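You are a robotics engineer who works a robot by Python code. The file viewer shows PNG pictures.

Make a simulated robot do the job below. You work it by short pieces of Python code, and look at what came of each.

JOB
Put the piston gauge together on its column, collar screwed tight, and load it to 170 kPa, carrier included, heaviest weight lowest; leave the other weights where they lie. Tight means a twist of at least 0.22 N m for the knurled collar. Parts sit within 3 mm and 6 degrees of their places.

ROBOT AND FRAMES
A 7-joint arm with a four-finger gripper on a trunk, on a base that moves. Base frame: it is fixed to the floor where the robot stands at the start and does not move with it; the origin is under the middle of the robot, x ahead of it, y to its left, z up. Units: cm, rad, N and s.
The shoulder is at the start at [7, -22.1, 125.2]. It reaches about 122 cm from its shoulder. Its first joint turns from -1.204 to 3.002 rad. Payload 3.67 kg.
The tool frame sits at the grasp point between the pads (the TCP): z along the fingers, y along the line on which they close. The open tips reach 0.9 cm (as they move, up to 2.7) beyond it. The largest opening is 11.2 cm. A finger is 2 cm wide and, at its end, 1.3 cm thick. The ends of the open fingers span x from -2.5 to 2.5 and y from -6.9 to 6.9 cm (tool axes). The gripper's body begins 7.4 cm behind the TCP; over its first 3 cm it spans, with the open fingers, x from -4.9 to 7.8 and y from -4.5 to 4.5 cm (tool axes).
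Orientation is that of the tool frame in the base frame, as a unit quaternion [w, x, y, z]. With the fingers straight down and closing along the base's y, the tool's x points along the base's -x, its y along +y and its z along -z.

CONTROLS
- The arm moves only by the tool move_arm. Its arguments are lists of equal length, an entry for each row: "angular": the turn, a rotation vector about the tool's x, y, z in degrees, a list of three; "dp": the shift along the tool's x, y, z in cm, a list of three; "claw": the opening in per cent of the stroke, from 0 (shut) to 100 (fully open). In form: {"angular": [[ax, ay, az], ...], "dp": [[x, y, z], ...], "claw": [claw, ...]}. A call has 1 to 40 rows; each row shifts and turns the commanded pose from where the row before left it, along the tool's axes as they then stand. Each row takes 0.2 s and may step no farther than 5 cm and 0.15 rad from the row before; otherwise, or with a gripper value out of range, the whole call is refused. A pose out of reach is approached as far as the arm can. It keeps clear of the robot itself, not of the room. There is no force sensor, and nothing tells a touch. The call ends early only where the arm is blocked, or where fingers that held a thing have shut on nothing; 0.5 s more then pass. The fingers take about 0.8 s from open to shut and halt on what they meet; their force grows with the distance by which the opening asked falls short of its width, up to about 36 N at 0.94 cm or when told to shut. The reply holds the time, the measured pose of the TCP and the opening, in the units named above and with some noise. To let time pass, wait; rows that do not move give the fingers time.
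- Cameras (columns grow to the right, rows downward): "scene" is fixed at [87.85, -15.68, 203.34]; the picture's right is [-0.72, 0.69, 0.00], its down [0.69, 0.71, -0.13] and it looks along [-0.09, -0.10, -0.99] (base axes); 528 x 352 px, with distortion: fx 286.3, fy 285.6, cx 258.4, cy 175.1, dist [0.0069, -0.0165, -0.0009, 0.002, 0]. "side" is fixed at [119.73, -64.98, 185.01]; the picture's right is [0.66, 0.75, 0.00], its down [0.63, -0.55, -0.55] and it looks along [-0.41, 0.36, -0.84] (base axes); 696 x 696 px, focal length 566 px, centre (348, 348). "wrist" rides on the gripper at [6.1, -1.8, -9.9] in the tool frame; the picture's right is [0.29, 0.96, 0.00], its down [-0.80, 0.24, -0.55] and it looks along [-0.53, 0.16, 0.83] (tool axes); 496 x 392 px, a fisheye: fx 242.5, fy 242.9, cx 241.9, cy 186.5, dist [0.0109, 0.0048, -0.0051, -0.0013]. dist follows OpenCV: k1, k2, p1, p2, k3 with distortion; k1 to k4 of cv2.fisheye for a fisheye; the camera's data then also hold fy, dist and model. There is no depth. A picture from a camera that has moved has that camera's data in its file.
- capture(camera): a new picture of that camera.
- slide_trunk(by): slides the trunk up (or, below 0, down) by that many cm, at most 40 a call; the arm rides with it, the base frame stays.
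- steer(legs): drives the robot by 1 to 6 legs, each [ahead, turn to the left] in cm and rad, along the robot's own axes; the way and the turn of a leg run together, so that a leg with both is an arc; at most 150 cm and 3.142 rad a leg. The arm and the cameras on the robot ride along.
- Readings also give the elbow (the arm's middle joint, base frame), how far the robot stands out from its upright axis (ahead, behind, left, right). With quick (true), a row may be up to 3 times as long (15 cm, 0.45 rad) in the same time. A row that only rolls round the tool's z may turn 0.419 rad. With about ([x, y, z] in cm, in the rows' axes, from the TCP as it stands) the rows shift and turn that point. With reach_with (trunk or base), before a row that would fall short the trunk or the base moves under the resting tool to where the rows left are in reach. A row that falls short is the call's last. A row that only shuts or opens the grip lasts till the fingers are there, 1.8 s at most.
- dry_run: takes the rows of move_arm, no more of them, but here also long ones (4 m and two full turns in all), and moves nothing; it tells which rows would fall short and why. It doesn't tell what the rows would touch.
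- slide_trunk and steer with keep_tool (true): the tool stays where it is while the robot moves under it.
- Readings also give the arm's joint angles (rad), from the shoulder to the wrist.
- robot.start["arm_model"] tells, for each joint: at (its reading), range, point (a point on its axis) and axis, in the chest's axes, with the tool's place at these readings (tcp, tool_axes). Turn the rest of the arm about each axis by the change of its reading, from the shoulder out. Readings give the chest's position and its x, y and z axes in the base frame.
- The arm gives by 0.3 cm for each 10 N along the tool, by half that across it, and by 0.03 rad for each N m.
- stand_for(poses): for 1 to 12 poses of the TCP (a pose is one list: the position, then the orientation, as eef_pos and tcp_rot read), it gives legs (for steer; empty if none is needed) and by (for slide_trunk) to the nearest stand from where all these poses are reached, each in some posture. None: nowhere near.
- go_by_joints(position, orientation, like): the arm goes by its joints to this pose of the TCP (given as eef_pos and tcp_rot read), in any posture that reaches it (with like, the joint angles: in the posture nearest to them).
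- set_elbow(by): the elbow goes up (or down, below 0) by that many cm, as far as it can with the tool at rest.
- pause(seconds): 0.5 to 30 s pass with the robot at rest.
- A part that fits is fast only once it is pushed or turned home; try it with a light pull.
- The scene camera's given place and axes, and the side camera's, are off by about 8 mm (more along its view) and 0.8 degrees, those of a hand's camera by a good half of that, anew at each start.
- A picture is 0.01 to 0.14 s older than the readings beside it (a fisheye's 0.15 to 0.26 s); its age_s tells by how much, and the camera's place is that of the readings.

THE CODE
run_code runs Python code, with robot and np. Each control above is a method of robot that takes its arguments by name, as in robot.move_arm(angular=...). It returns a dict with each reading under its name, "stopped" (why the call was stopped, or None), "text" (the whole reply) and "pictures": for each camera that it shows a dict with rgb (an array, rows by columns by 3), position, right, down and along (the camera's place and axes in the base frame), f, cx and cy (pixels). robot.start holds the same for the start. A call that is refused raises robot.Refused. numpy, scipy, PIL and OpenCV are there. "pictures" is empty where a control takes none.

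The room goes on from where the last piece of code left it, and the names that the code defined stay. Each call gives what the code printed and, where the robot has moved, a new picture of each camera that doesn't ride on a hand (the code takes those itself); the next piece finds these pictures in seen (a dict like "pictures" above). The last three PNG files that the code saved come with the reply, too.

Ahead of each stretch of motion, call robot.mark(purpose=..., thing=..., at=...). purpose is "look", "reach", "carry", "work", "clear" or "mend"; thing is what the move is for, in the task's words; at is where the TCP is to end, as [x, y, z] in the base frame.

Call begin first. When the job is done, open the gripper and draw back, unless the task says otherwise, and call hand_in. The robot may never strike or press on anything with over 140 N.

Request:
begin()

```text
The code runs in /workdir/runs/start0.
time: 0.0
eef_pos: [45.94, -57.34, 116.89]
tcp_rot: [0.0, 0.0, 1.0, 0.0]
width: 11.22
joint angles: [2.793, 0.075, -0.803, 2.149, 0.305, -0.719, -1.019]
elbow: [27.16, -28.67, 173.13]
trunk travel left (down, up): [-70.0, 14.0]
robot x, y, heading: [-0.05, -0.21, 0.002]
stands out: [52.6, 28.0, 30.0, 65.1]
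chest position: [0.05, -0.14, 125.26]
chest axes: [[1.0, 0.0, -0.0001], [0.0, 1.0, 0.0004], [0.0001, -0.0004, 1.0]]
at 0 s; pictures: scene, side
```

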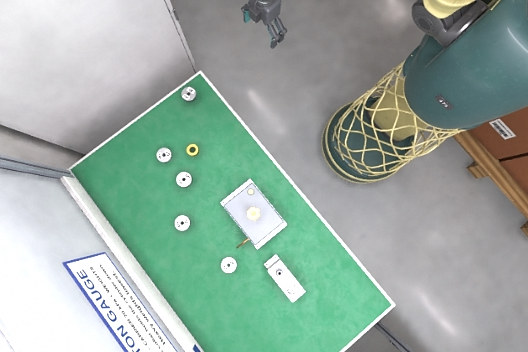

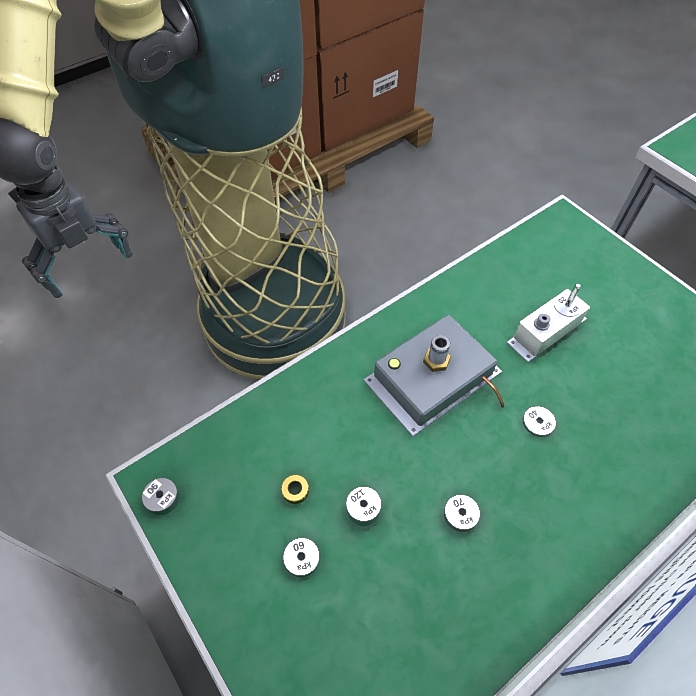

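```python
import cv2, os
from PIL import Image
print(robot.start.keys())
print(robot.start['arm_model'])
for k,v in robot.start['pictures'].items():
    print(k,{a:b for a,b in v.items() if a!='rgb'})
P=robot.start['pictures']
def crop(im,x0,y0,x1,y1,s,name):
    c=im[y0:y1,x0:x1]
    c=cv2.resize(c,None,fx=s,fy=s,interpolation=cv2.INTER_CUBIC)
    Image.fromarray(c).save(name)
crop(P['side']['rgb'],350,260,610,460,5,'a.png')
crop(P['side']['rgb'],120,450,500,600,3.5,'b.png')
crop(P['scene']['rgb'],40,60,340,352,4,'c.png')
```

```text
dict_keys(['stopped', 'text', 'time', 'eef_pos', 'tcp_rot', 'width', 'joint angles', 'elbow', 'trunk travel left (down, up)', 'robot x, y, heading', 'stands out', 'chest position', 'chest axes', 'pictures', 'arm_model'])
{'at': [2.79218, 0.07418, -0.8032, 2.14798, 0.30526, -0.71873, -1.01927], 'range': [[-1.15192, 2.96706], [-0.40143, 2.56563], [-2.56563, 2.56563], [0.03491, 2.51327], [-2.86234, 2.86234], [-2.00713, 2.00713], [-3.00197, 3.00197]], 'point': [[6.99, -13.56, 0.02], [6.99, -22.09, 0.02], [12.31, -23.24, 14.64], [27.05, -28.55, 47.7], [34.66, -38.83, 38.44], [45.93, -57.15, 13.89], [45.93, -57.15, 8.39]], 'axis': [[0.0, -1.0, 0.0004], [0.9396, -0.0001, -0.3422], [0.3412, -0.0738, 0.9371], [0.6938, 0.6924, -0.1981], [0.3453, -0.5612, -0.7522], [-0.8517, -0.524, 0.0001], [0.0002, -0.0005, -1.0]], 'slides': [False, False, False, False, False, False, False], 'tcp': [45.94, -57.16, -8.26], 'tool_axes': [[-1.0, 0.0, -0.0002], [0.0, 1.0, -0.0005], [0.0002, -0.0005, -1.0]]}
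scene {'position': array([ 87.85, -15.68, 203.34]), 'right': array([-0.7194,  0.6946,  0.    ]), 'down': array([ 0.6883,  0.7129, -0.134 ]), 'along': array([-0.093 , -0.0964, -0.991 ]), 'f': 286.3, 'cx': 258.4, 'cy': 175.1, 'fy': 285.6, 'dist': array([ 0.0069, -0.0165, -0.0009,  0.002 ,  0.    ]), 'model': 'radial', 'age_s': 0.026}
wrist {'position': array([ 39.81, -59.24, 126.87]), 'right': array([-2.885e-01,  9.575e-01, -2.000e-04]), 'down': array([0.7969, 0.2403, 0.5542]), 'along': array([ 0.5307,  0.1597, -0.8324]), 'f': 242.5, 'cx': 241.9, 'cy': 186.5, 'fy': 242.9, 'dist': array([ 0.0109,  0.0048, -0.0051, -0.0013]), 'model': 'fisheye', 'age_s': 0.2}
side {'position': array([119.73, -64.98, 185.01]), 'right': array([0.6601, 0.7512, 0.    ]), 'down': array([ 0.6278, -0.5516, -0.5492]), 'along': array([-0.4126,  0.3625, -0.8357]), 'f': 565.6, 'cx': 348.0, 'cy': 348.0, 'age_s': 0.018}
at 0 s; pictures: a.png, b.png, c.png
```

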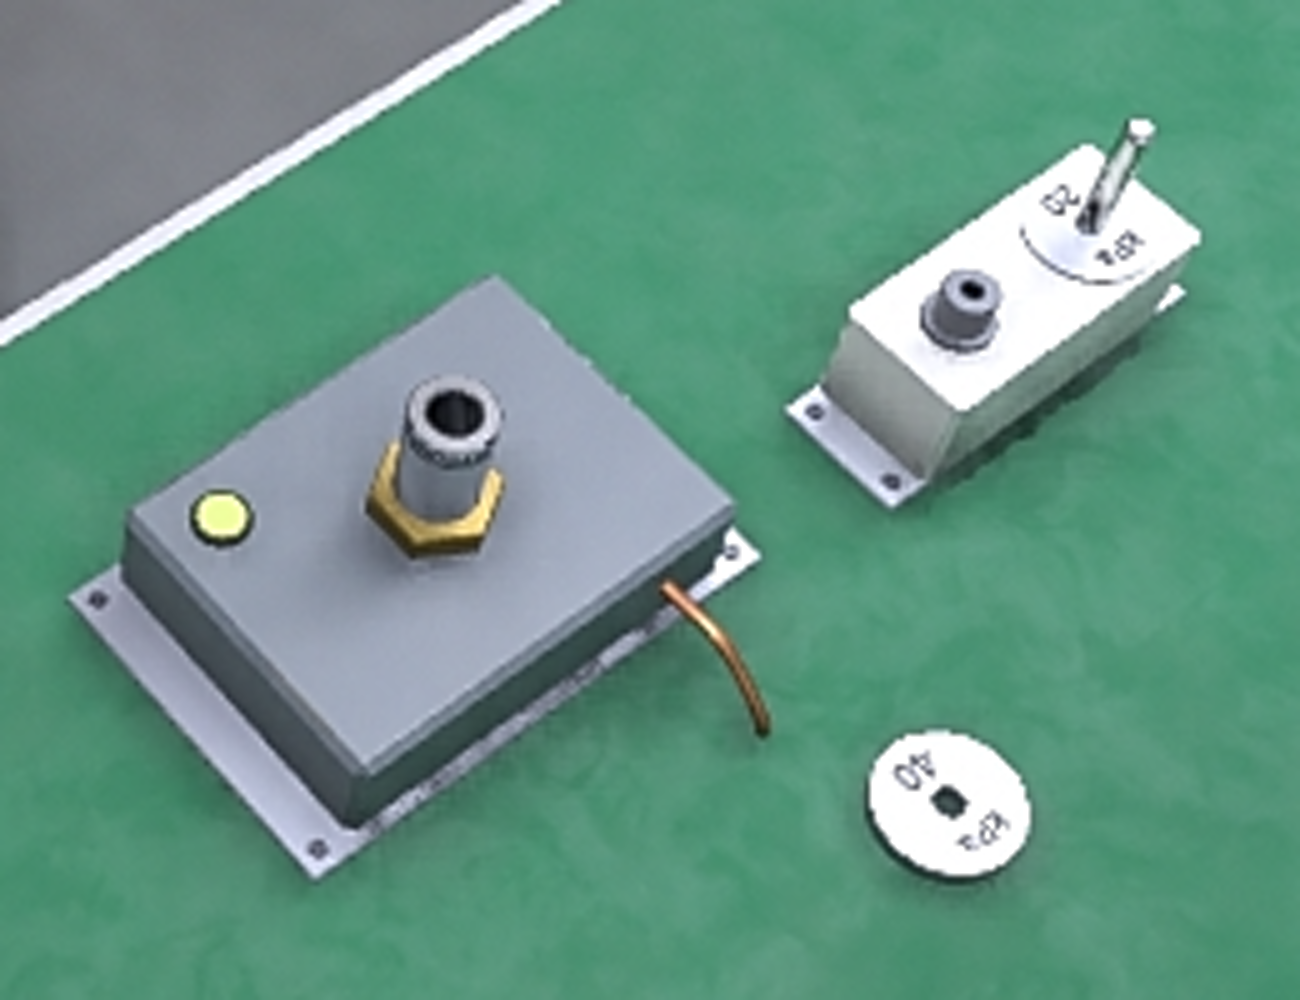

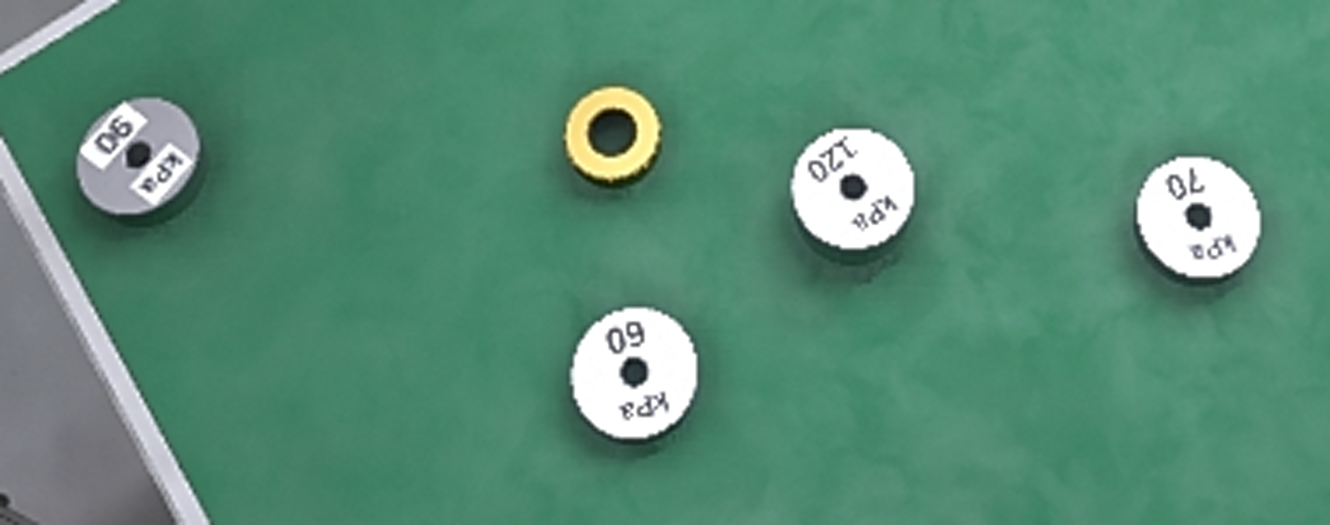

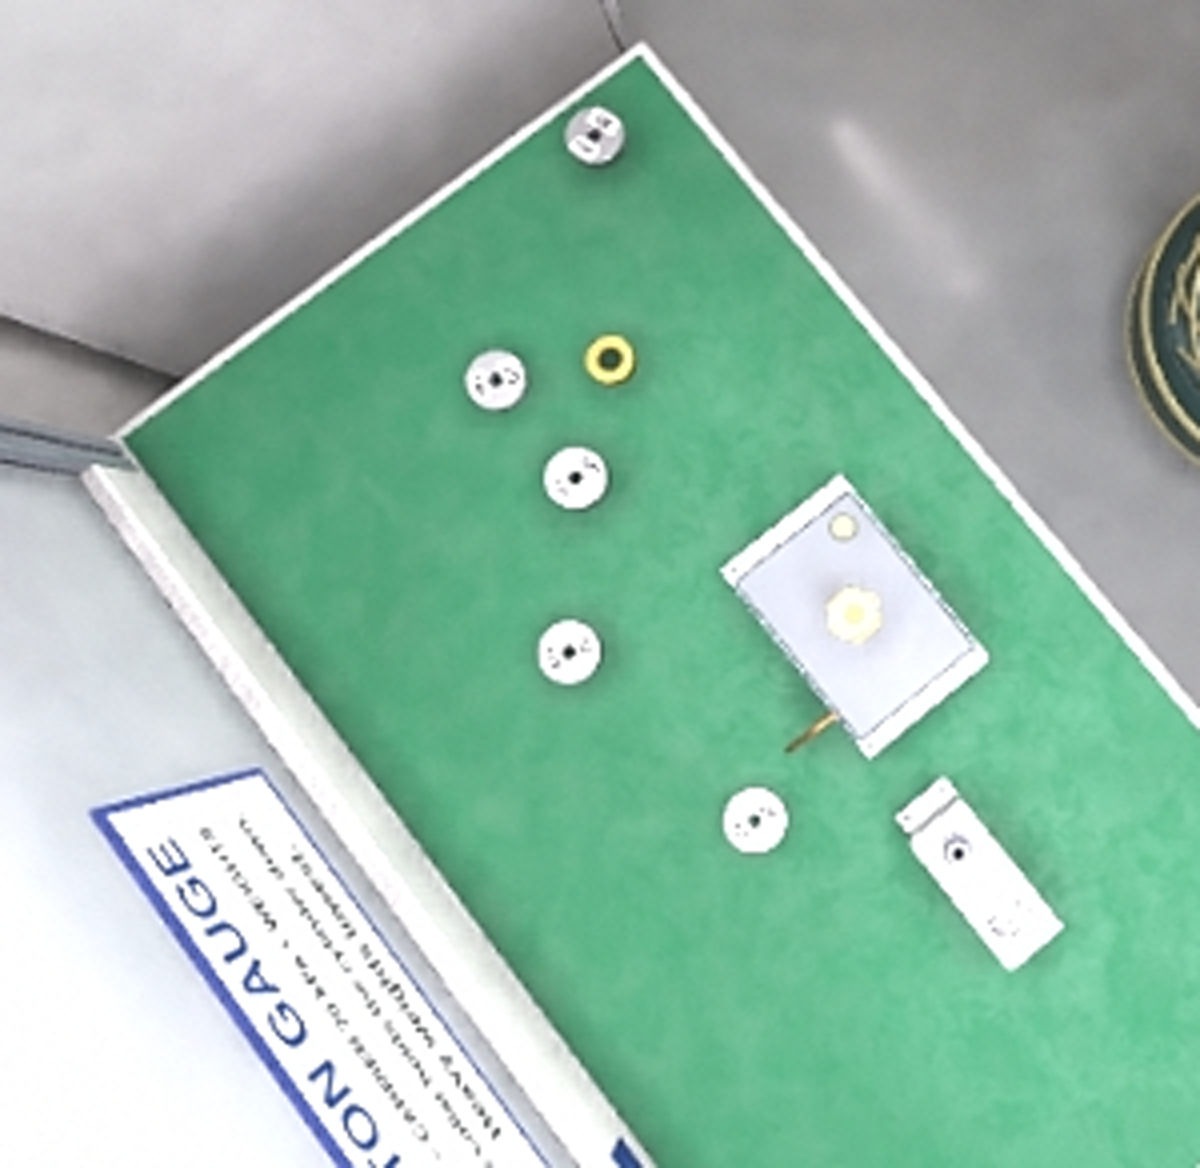

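```python
from scipy.spatial.transform import Rotation as Rot
from scipy.optimize import least_squares
def cap(cam,n=1):
    ims=[];pos=[]
    for i in range(n):
        r=robot.capture(camera=cam); p=r['pictures'][cam]; ims.append(p['rgb'].astype(float)); pos.append([p['position'],p['right'],p['down'],p['along']])
    p=dict(p); p['f32']=np.mean(ims,0); p['rgb']=np.clip(p['f32']+0.5,0,255).astype(np.uint8)
    m=np.mean(pos,0)
    p['position'],p['right'],p['down'],p['along']=m
    p['r']={k:v for k,v in r.items() if k!='pictures'}
    return p
S0=cap('side',8); C0=cap('scene',8); W0=cap('wrist',4)
print(W0['r'])
crop(W0['rgb'],0,0,496,392,2.5,'a.png')
crop(S0['rgb'],500,270,610,370,11,'b.png')
crop(S0['rgb'],400,320,480,390,14,'c.png')
```

```text
{'stopped': None, 'text': 'taken', 'taken': ''}
at 0 s; pictures: a.png, b.png, c.png
```

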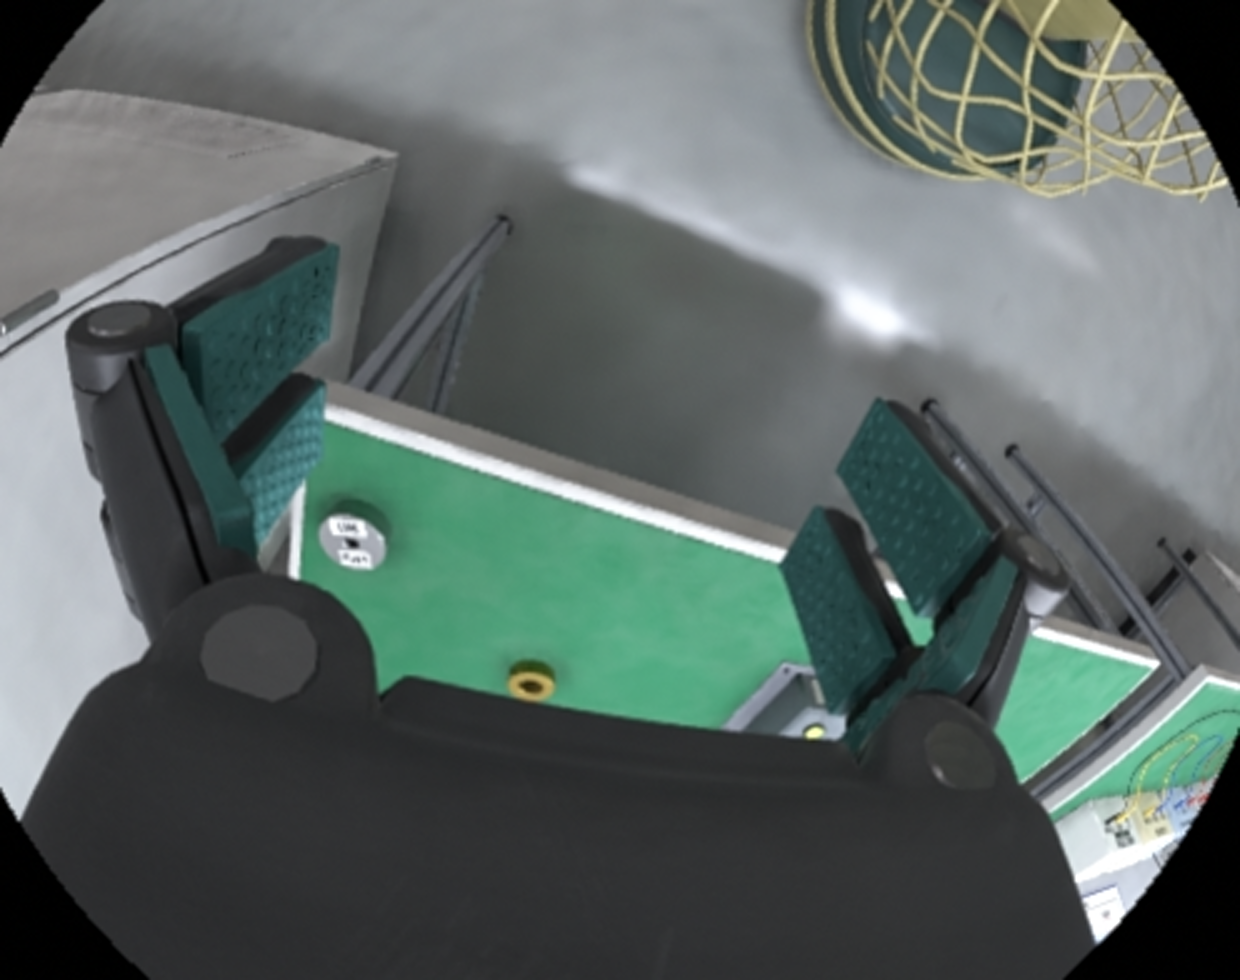

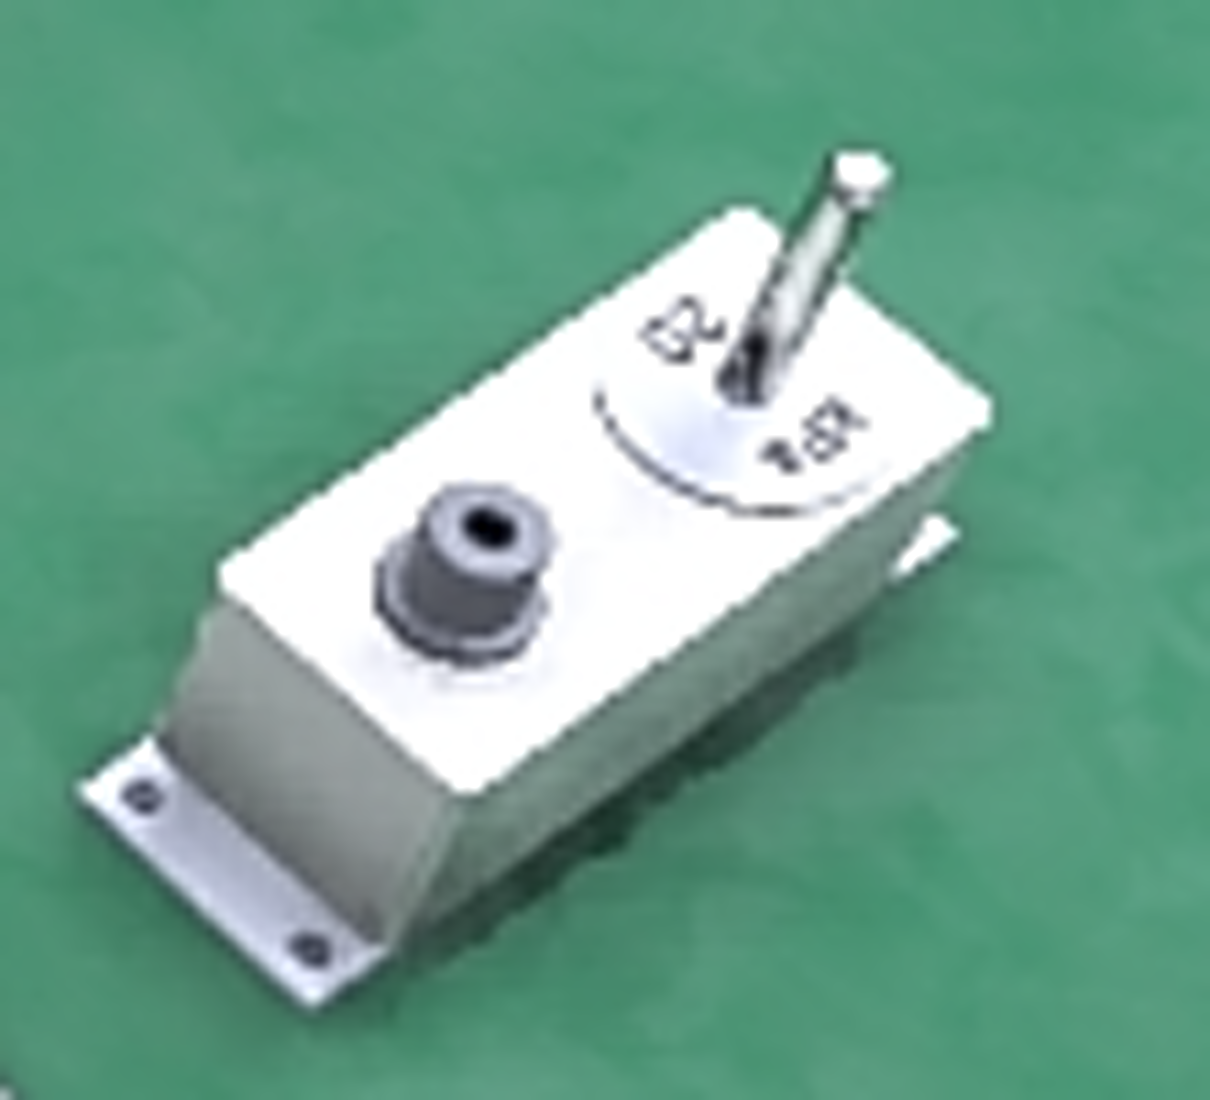

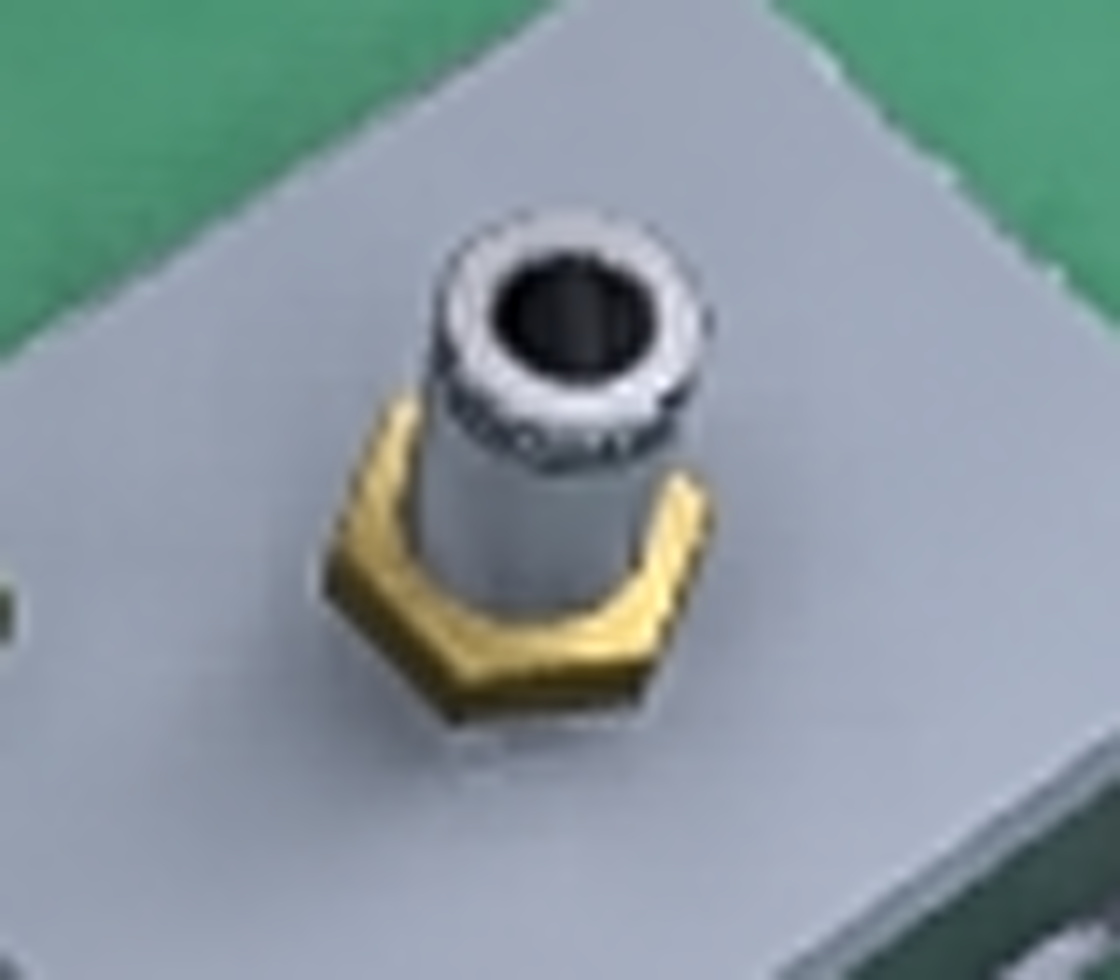

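```python
def camR(p):
    M=np.array([p['right'],p['down'],p['along']]).T
    u,s,vt=np.linalg.svd(M); return u@vt
def K(p): return np.array([[p['f'],0,p['cx']],[0,p.get('fy',p['f']),p['cy']],[0,0,1.]])
def proj(p,X):
    X=np.atleast_2d(np.array(X,float)); Xc=(X-p['position'])@camR(p)
    m=p.get('model')
    if m=='fisheye':
        r=np.hypot(Xc[:,0],Xc[:,1]); th=np.arctan2(r,Xc[:,2]); k=p['dist']
        td=th*(1+k[0]*th**2+k[1]*th**4+k[2]*th**6+k[3]*th**8)
        x=Xc[:,0]/np.maximum(r,1e-9)*td; y=Xc[:,1]/np.maximum(r,1e-9)*td
    else:
        x=Xc[:,0]/Xc[:,2]; y=Xc[:,1]/Xc[:,2]
        if m=='radial':
            k1,k2,p1,p2,k3=p['dist']; r2=x*x+y*y; d=1+k1*r2+k2*r2**2+k3*r2**3
            x,y=x*d+2*p1*x*y+p2*(r2+2*x*x), y*d+p1*(r2+2*y*y)+2*p2*x*y
    return np.stack([p['f']*x+p['cx'],p.get('fy',p['f'])*y+p['cy']],1)
def ray(p,uv):
    uv=np.atleast_2d(np.array(uv,float)).reshape(-1,1,2); m=p.get('model')
    if m=='fisheye': n=cv2.fisheye.undistortPoints(uv,K(p),np.array(p['dist'],float))
    elif m=='radial': n=cv2.undistortPoints(uv,K(p),np.array(p['dist'],float))
    else: n=cv2.undistortPoints(uv,K(p),np.zeros(5))
    n=n.reshape(-1,2); d=np.c_[n,np.ones(len(n))]@camR(p).T
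    return d/np.linalg.norm(d,axis=1,keepdims=True)
def tri(obs):
    A=np.zeros((3,3));b=np.zeros(3)
    for p,uv in obs:
        d=ray(p,uv)[0]; M=np.eye(3)-np.outer(d,d); A+=M; b+=M@p['position']
    X=np.linalg.solve(A,b)
    return X,[np.round(proj(p,X)[0]-uv,1) for p,uv in obs]
def onz(p,uv,z):
    d=ray(p,uv); return p['position']+d*((z-p['position'][2])/d[:,2])[:,None]
np.set_printoptions(precision=2,suppress=True,linewidth=160)
def sc(u,v): return np.array([40+(u+.5)/4-.5,60+(v+.5)/4-.5])
def sa(u,v): return np.array([350+(u+.5)/5-.5,260+(v+.5)/5-.5])
def sb(u,v): return np.array([120+(u+.5)/3.5-.5,450+(v+.5)/3.5-.5])
pts={'w90':(sb(138,154),sc(594,134)),'w60':(sb(634,372),sc(495,380)),'w120':(sb(853,187),sc(575,478)),'w70':(sb(1198,216),sc(569,652)),'w40':(sa(949,801),sc(755,821)),
'collar':(sb(612,133),sc(609,359)),'col':(sa(455,413),sc(853,614)),'cyl':(sa(971,290),sc(958,853)),'lvl':(sa(221,516),sc(843,526)),
'pl1':(sa(68,598),sc(840,474)),'pl2':(sa(316,880),sc(720,571)),'pl3':(sa(763,555),sc(869,759)),'r1':(sa(785,409),sc(944,777)),'r2':(sa(893,508),sc(894,818)),
'r3':(sa(1088,142),sc(1064,927)),'r4':(sa(1202,236),sc(1011,971)),'tc1':(np.array([107,475]),sc(642,41)),'tc2':(np.array([562,195]),np.array([396,305]))}
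for k,(a,b) in pts.items(): print(k,*tri([(S0,a),(C0,b)]))
print(tri([(S0,pts['w90'][0]),(C0,pts['w90'][1]),(W0,np.array([351,543])/2.5-.3)]))
print(tri([(S0,pts['collar'][0]),(C0,pts['collar'][1]),(W0,np.array([531,686])/2.5-.3)]))
im=cv2.rotate(C0['rgb'][240:352,55:200],cv2.ROTATE_90_CLOCKWISE)
Image.fromarray(cv2.resize(im,None,fx=8,fy=8,interpolation=cv2.INTER_CUBIC)).save('a.png')
```

```text
w90 [ 75.72 -68.32  95.56] [array([-5.7, -1.7]), array([-0.2,  2.5])]
w60 [ 98.88 -56.9   95.6 ] [array([-3.2, -1. ]), array([-0.3,  1.3])]
w120 [ 99.48 -44.38  96.53] [array([-2.1, -0.6]), array([-0.2,  0.9])]
w70 [110.78 -33.06  95.33] [array([-0.6, -0.2]), array([-0.1,  0.3])]
w40 [108.82  -9.94  93.97] [array([0.7, 0.1]), array([ 0.1, -0.3])]
collar [ 89.66 -50.92  95.2 ] [array([-3.3, -1. ]), array([-0.3,  1.4])]
col [ 89.22 -17.07 103.89] [array([-0.9, -0.2]), array([-0.1,  0.4])]
cyl [96.81  4.   99.83] [array([0.6, 0.1]), array([ 0.1, -0.3])]
lvl [ 84.52 -23.47  98.37] [array([-1.8, -0.5]), array([-0.2,  0.9])]
pl1 [ 81.08 -27.71  92.91] [array([-2. , -0.6]), array([-0.2,  1. ])]
pl2 [ 95.72 -28.97  93.44] [array([-1.1, -0.3]), array([-0.1,  0.5])]
pl3 [97.5  -6.53 93.09] [array([0.1, 0. ]), array([ 0. , -0.1])]
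r1 [93.6  -0.41 92.65] [array([0.2, 0. ]), array([ 0. , -0.1])]
r2 [99.49 -1.08 93.05] [array([0.6, 0.1]), array([ 0.1, -0.3])]
r3 [94.68 15.46 97.33] [array([0.9, 0.1]), array([ 0.1, -0.5])]
r4 [100.59  14.73  97.6 ] [array([1.3, 0.1]), array([ 0.2, -0.7])]
tc1 [ 65.3  -73.56  92.59] [array([-7.1, -2.1]), array([-0.1,  3.1])]
tc2 [74.35 44.11 90.95] [array([0.9, 0.1]), array([ 0.1, -0.6])]
(array([ 74.74, -69.32,  92.85]), [array([-9.3,  3.4]), array([1.6, 1.9]), array([2.5, 2.7])])
(array([ 89.11, -51.47,  92.15]), [array([-6.3,  5. ]), array([1.6, 1.2]), array([2. , 2.3])])
at 0 s; pictures: a.png
```

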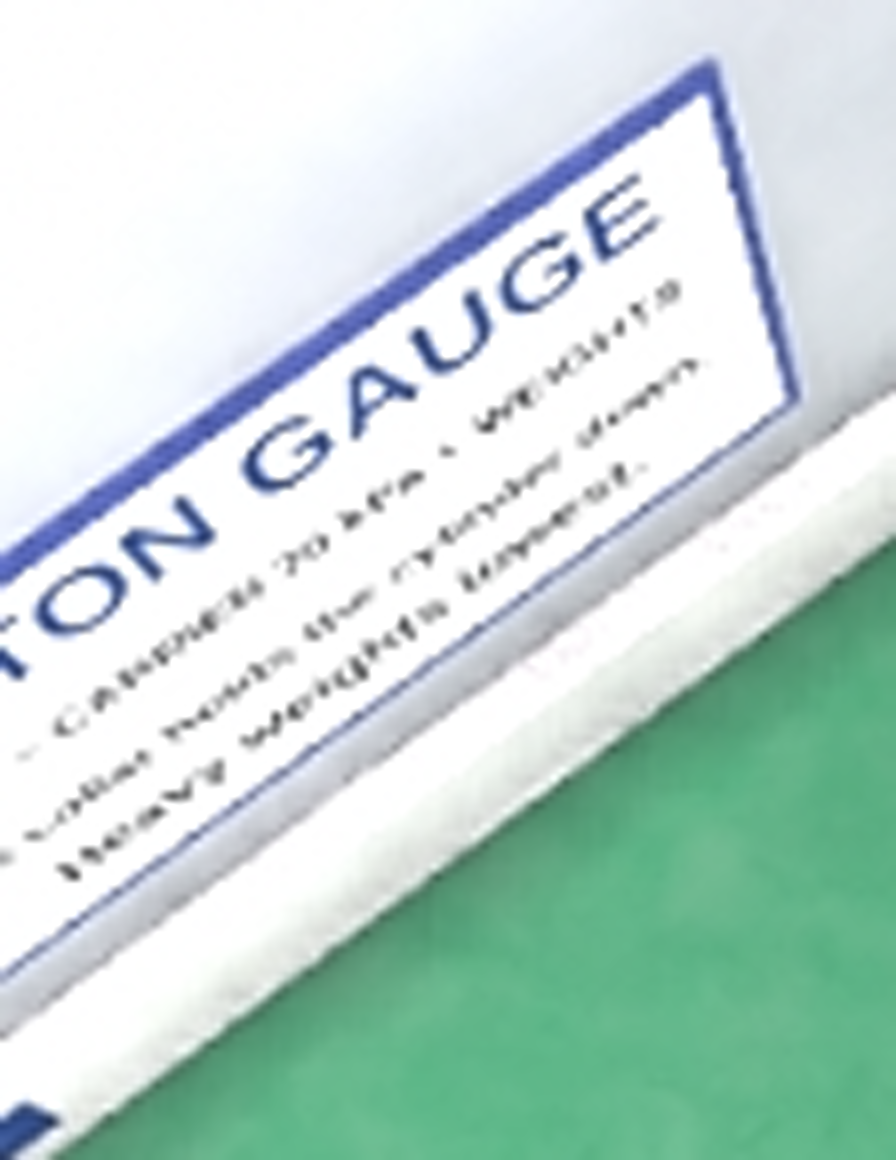

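```python
q=[0,0,1,0]
poses=[[97,4,100]+q,[97.5,11,103]+q,[97.5,11,118]+q,[89,-17,104]+q,[89,-17,120]+q,[89,-51,93]+q,[75,-69,93]+q,[99,-57,93]+q]
r=robot.stand_for(poses=poses); print(r)
for i in range(5):
    p=robot.capture(camera='wrist')['pictures']['wrist']; print(repr(p['position']),np.round(p['right'],5).tolist(),p['along'].tolist(),p['age_s'])
AM=robot.start['arm_model']
def fk(qv):
    T=np.eye(4)
    for i in range(7):
        a=np.array(AM['axis'][i]);a/=np.linalg.norm(a);pt=np.array(AM['point'][i]);R=Rot.from_rotvec(a*(qv[i]-AM['at'][i])).as_matrix()
        M=np.eye(4);M[:3,:3]=R;M[:3,3]=pt-R@pt;T=T@M
    E=np.eye(4);E[:3,:3]=np.array(AM['tool_axes']).T;E[:3,3]=AM['tcp']
    return T@E
pp=np.array(AM['point']);print(np.linalg.norm(pp[3]-pp[1]),np.linalg.norm(pp[5]-pp[3]))
for t in poses:
    d=np.array(t[:3])-robot.start['eef_pos']
    print(t[:3],robot.dry_run(angular=[[0,0,0]],dp=[[-d[0],d[1],-d[2]]],claw=[100])['text'])
```

```text
{'stopped': None, 'text': 'legs: [[22.5, 0.0]]\nby: 0.0', 'legs': [[22.5, 0.0]], 'by': 0.0, 'pictures': {}}
array([ 39.81, -59.24, 126.87]) [-0.2885, 0.9575, -0.0002] [0.5307, 0.1597, -0.8324] 0.2
array([ 39.81, -59.24, 126.87]) [-0.2885, 0.9575, -0.0002] [0.5307, 0.1597, -0.8324] 0.2
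array([ 39.81, -59.24, 126.87]) [-0.2885, 0.9575, -0.0002] [0.5307, 0.1597, -0.8324] 0.2
array([ 39.81, -59.24, 126.87]) [-0.2885, 0.9575, -0.0002] [0.5307, 0.1597, -0.8324] 0.2
array([ 39.81, -59.24, 126.87]) [-0.2885, 0.9575, -0.0002] [0.5307, 0.1597, -0.8324] 0.2
52.1298148855336 48.140736388219075
[97, 4, 100] every row is in reach
[97.5, 11, 103] every row is in reach
[97.5, 11, 118] every row is in reach
[89, -17, 104] every row is in reach
[89, -17, 120] every row is in reach
[89, -51, 93] every row is in reach
[75, -69, 93] every row is in reach
[99, -57, 93] every row is in reach
at 0 s; pictures: scene, side
```

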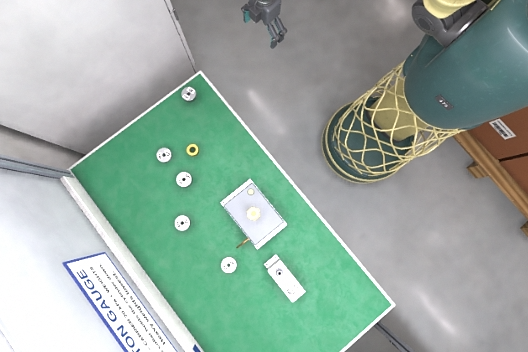

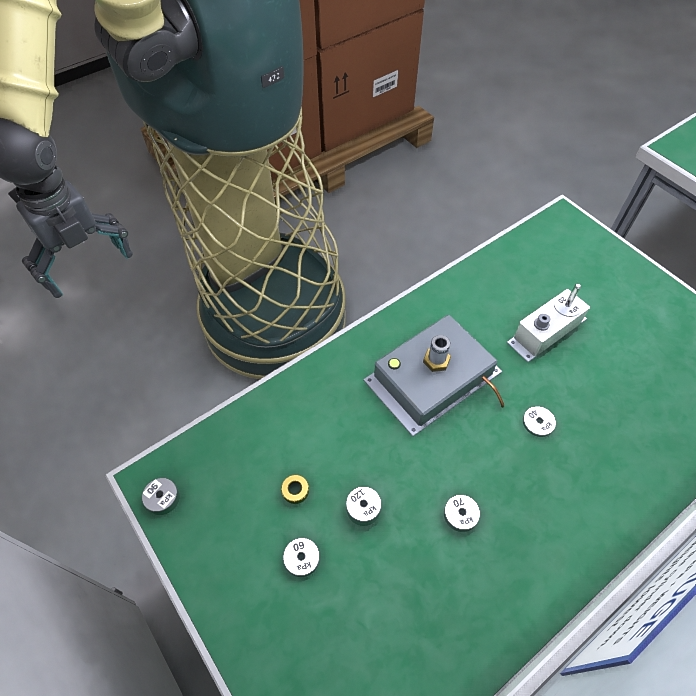

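```python
robot.mark(purpose='reach',thing='cylinder',at=[68.4,-57.3,116.9])
last=robot.steer(legs=[[22.5,0.0]]); print(last['text'])
W1=cap('wrist',6); W1['st']=last; W0['st']=robot.start
crop(W1['rgb'],0,0,496,392,2.5,'a.png')
```

```text
time: 2.3
eef_pos: [68.19, -57.47, 116.92]
tcp_rot: [-0.002, 0.002, 1.0, 0.0]
width: 11.22
joint angles: [2.793, 0.075, -0.803, 2.149, 0.305, -0.719, -1.019]
elbow: [49.35, -28.94, 172.81]
trunk travel left (down, up): [-70.0, 14.0]
robot x, y, heading: [22.41, 0.3, -0.003]
stands out: [52.6, 28.0, 30.0, 65.1]
chest position: [22.44, -0.11, 125.24]
chest axes: [[1.0, -0.0043, 0.0004], [0.0043, 1.0, 0.0003], [-0.0004, -0.0003, 1.0]]
at 2 s; pictures: scene, side, a.png
```

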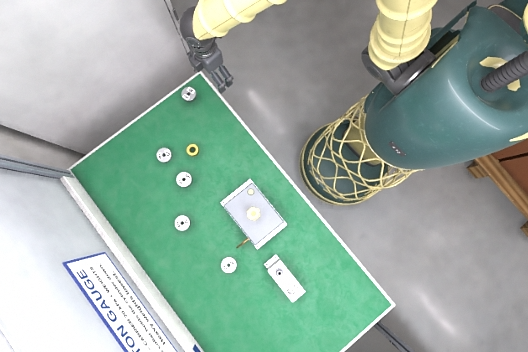

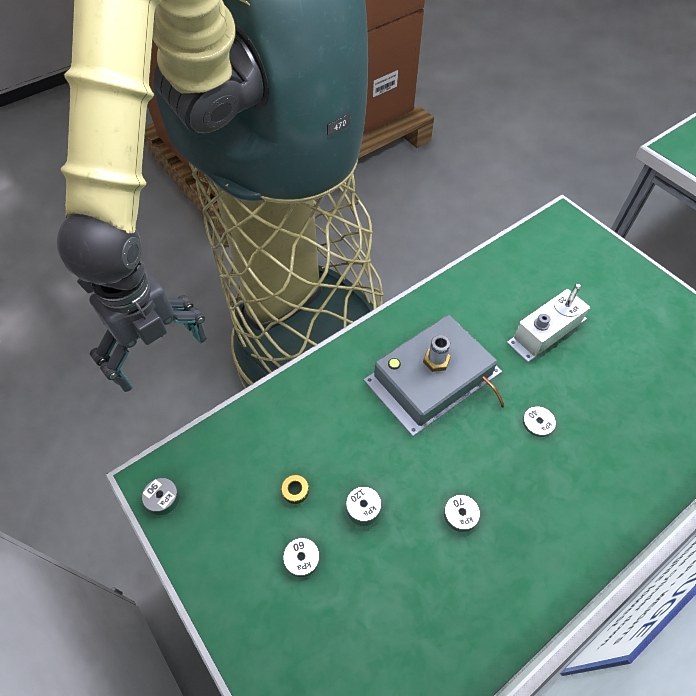

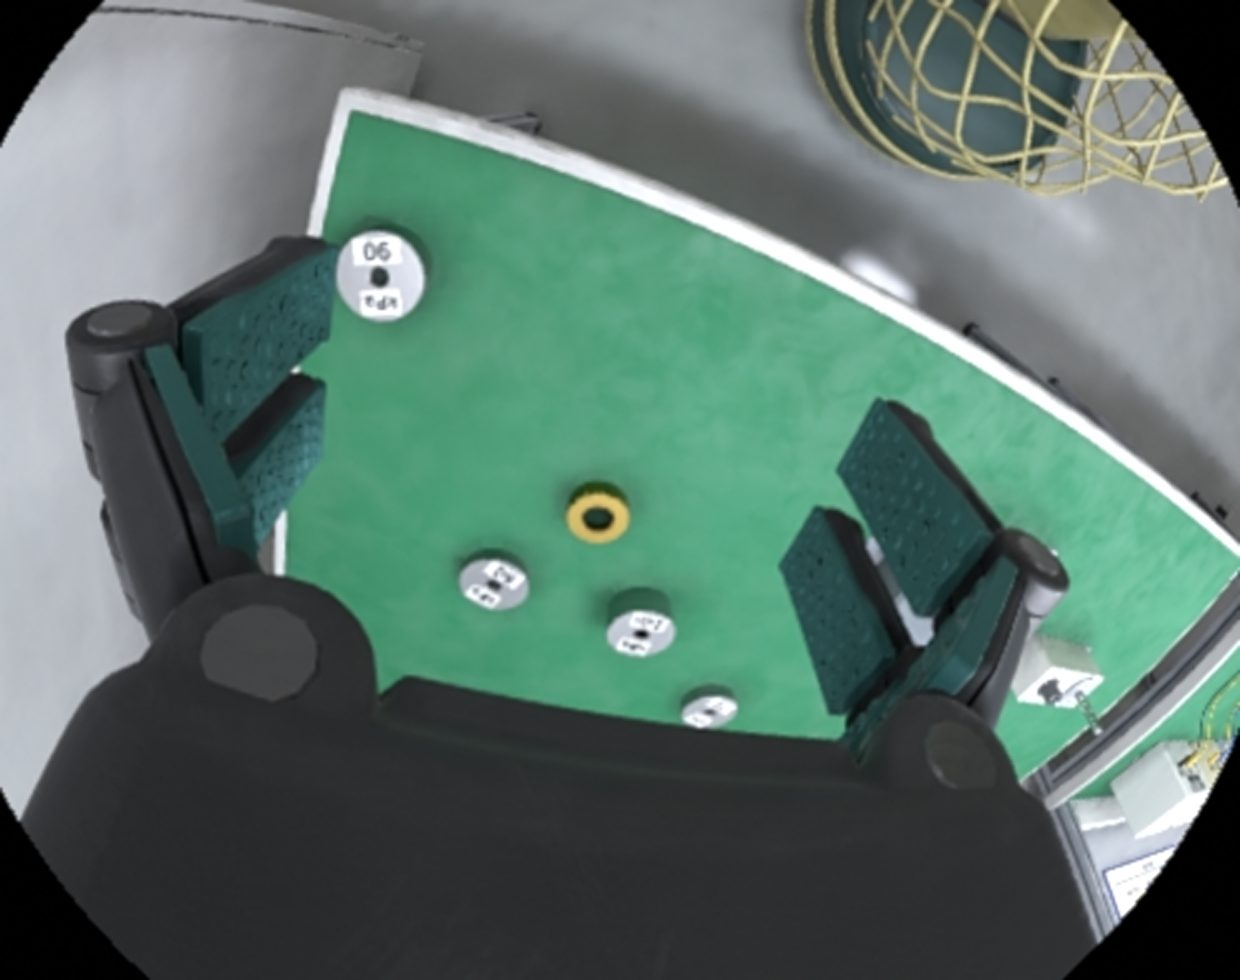

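```python
R0=np.diag([-1.,1,-1])
def Ryaw(deg): return Rot.from_euler('z',deg,degrees=True).as_matrix()@R0
def qR(q): return Rot.from_quat([q[1],q[2],q[3],q[0]]).as_matrix()
for W in (W0,W1):
    R=qR(W['st']['tcp_rot']); print(R.T@(W['position']-W['st']['eef_pos']), np.round(R.T@camR(W),4).tolist())
print(Rot.from_matrix(camR(W1)@camR(W0).T).as_rotvec()*1000, W1['position']-W0['position'])
MR=R0.T@camR(W0); Mt=np.array([6.1,-1.84,-9.9])
def toolpose(W):
    R=camR(W)@MR.T; return W['position']-R@Mt,R
CMD=dict(zip('pR',toolpose(W1))); CMD['c']=100
print(CMD)
def rows_for(poses):
    p,R=CMD['p'],CMD['R'];A=[];D=[];C=[]
    for (p2,R2,c) in poses:
        A.append(Rot.from_matrix(R.T@R2).as_rotvec(degrees=True).tolist());D.append((R.T@(p2-p)).tolist());C.append(float(c));p,R=p2,R2
    return dict(angular=A,dp=D,claw=C)
LOG=[]
def run(poses,dry=False):
    global last
    rows=rows_for(poses)
    if dry: return robot.dry_run(**rows)['text']
    last=robot.move_arm(**rows)
    CMD['p'],CMD['R'],CMD['c']=np.array(poses[-1][0],float),poses[-1][1],poses[-1][2]
    e=np.array(last['eef_pos'])-CMD['p']; er=Rot.from_matrix(qR(last['tcp_rot'])@CMD['R'].T).as_rotvec(degrees=True)
    print('t',last['time'],'stop',last['stopped'],'cmd',CMD['p'],'err',e,'rot err',er,'w',last['width'],'q',last['joint angles'])
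    LOG.append((dict(CMD),{k:v for k,v in last.items() if k!='pictures'}))
    return last
def path(way,R=None,c=None,v=4.0,w=8.0,blend=0,ease=True,rspan=(0,1),cspan=(0,1),nmin=1):
    P_=[CMD['p']]+[np.array(x,float) for x in way]
    if blend and len(P_)>2:
        Q=[P_[0]]
        for a,b,d in zip(P_[:-2],P_[1:-1],P_[2:]):
            la,ld=np.linalg.norm(a-b),np.linalg.norm(d-b)
            s=b+(a-b)/la*min(blend,la*.5);e=b+(d-b)/ld*min(blend,ld*.5)
            Q+=[(1-t)**2*s+2*t*(1-t)*b+t*t*e for t in np.linspace(0,1,12)]
        P_=Q+[P_[-1]]
    P_=np.array(P_);s=np.r_[0,np.cumsum(np.linalg.norm(np.diff(P_,axis=0),axis=1)+1e-9)]
    R=CMD['R'] if R is None else R; c=CMD['c'] if c is None else c
    rv=Rot.from_matrix(R@CMD['R'].T).as_rotvec()
    for n in range(nmin,200):
        t=np.linspace(0,1,n+1)
        u=(t-0.6*np.sin(2*np.pi*t)/(2*np.pi)-0.15*np.sin(4*np.pi*t)/(4*np.pi)) if ease else t
        ur=np.clip((u-rspan[0])/(rspan[1]-rspan[0]),0,1);uc=np.clip((u-cspan[0])/(cspan[1]-cspan[0]),0,1)
        if np.max(np.diff(u))*s[-1]<=v+1e-6 and np.max(np.diff(ur))*np.degrees(np.linalg.norm(rv))<=w: break
    return [(np.array([np.interp(u[i]*s[-1],s,P_[:,k]) for k in range(3)]),Rot.from_rotvec(rv*ur[i]).as_matrix()@CMD['R'],CMD['c']+(c-CMD['c'])*uc[i]) for i in range(1,n+1)]
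VIEWS=[W0,W1]
def look(n=6,name='a.png'):
    W=cap('wrist',n);W['st']={k:v for k,v in last.items() if k!='pictures'};W['cmd']=dict(CMD);VIEWS.append(W)
    p,R=toolpose(W);print('view',len(VIEWS)-1,'cam-derived err',np.round(p-CMD['p'],3).tolist(),Rot.from_matrix(R@CMD['R'].T).as_rotvec(degrees=True))
    if name: crop(W['rgb'],0,0,496,320,2.5,name)
    return W
def fake(p,R):
    W=dict(W0);W['position']=np.array(p)+R@Mt;M=R@MR;W['right'],W['down'],W['along']=M.T;return W
for p,y in [([80,-32,115],25),([84,-24,114],35),([87,-18,113],45),([92,-7,111],65),([96,2,108],84)]:
    print(p,y,(proj(fake(p,Ryaw(y)),[[89,-17,102],[97,4,98],[97.5,11,103],[89,-51,93]])*2.5).round().tolist())
```

```text
[ 6.13 -1.9  -9.98] [[0.2885, -0.7969, -0.5307], [0.9575, 0.2403, 0.1597], [0.0002, -0.5542, 0.8324]]
[ 6.09 -2.01 -9.87] [[0.2876, -0.7948, -0.5344], [0.9577, 0.2384, 0.1609], [-0.0004, -0.5581, 0.8298]]
[ 1.98 -0.29 -4.94] [22.32 -0.22 -0.06]
{'p': array([ 68.24, -57.63, 116.92]), 'R': array([[-1.,  0.,  0.],
       [ 0.,  1.,  0.],
       [-0.,  0., -1.]]), 'c': 100}
[80, -32, 115] 25 [[702.0, 588.0], [791.0, 717.0], [841.0, 789.0], [243.0, 155.0]]
[84, -24, 114] 35 [[614.0, 474.0], [703.0, 686.0], [752.0, 780.0], [212.0, -47.0]]
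[87, -18, 113] 45 [[570.0, 337.0], [630.0, 648.0], [672.0, 763.0], [265.0, -214.0]]
[92, -7, 111] 65 [[659.0, -18.0], [535.0, 513.0], [547.0, 685.0], [543.0, -409.0]]
[96, 2, 108] 84 [[983.0, -186.0], [566.0, 346.0], [514.0, 586.0], [885.0, -382.0]]
at 2 s; pictures: none, as the robot has not moved
```

```python
CMD.update(p=np.array([68.2,-57.55,116.93]),R=Ryaw(-0.23),c=100)
robot.mark(purpose='reach',thing='cylinder',at=[92,-7,112])
run(path([[84,-23,113.5]],R=Ryaw(38),v=4.8)); W2=look(name='a.png')
run(path([[90,-11,112]],R=Ryaw(62),c=80,v=4.5)); W3=look(name='b.png')
```

```text
t 5.2 stop None cmd [ 84.  -23.  113.5] err [-0.06 -0.08  0.12] rot err [ 0.15 -0.07  0.07] w 11.22 q [2.74, -0.201, -0.145, 2.117, 0.391, -0.681, -1.035]
view 2 cam-derived err [-0.091, -0.137, 0.107] [0.09 0.01 0.03]
t 6.9 stop None cmd [ 90. -11. 112.] err [ 0.07  0.07 -0.02] rot err [-0.04 -0.16  0.1 ] w 8.83 q [2.658, -0.215, 0.073, 1.951, 0.241, -0.698, -1.107]
view 3 cam-derived err [-0.044, 0.028, -0.05] [-0.01 -0.05  0.01]
at 7 s; pictures: scene, side, a.png, b.png
```

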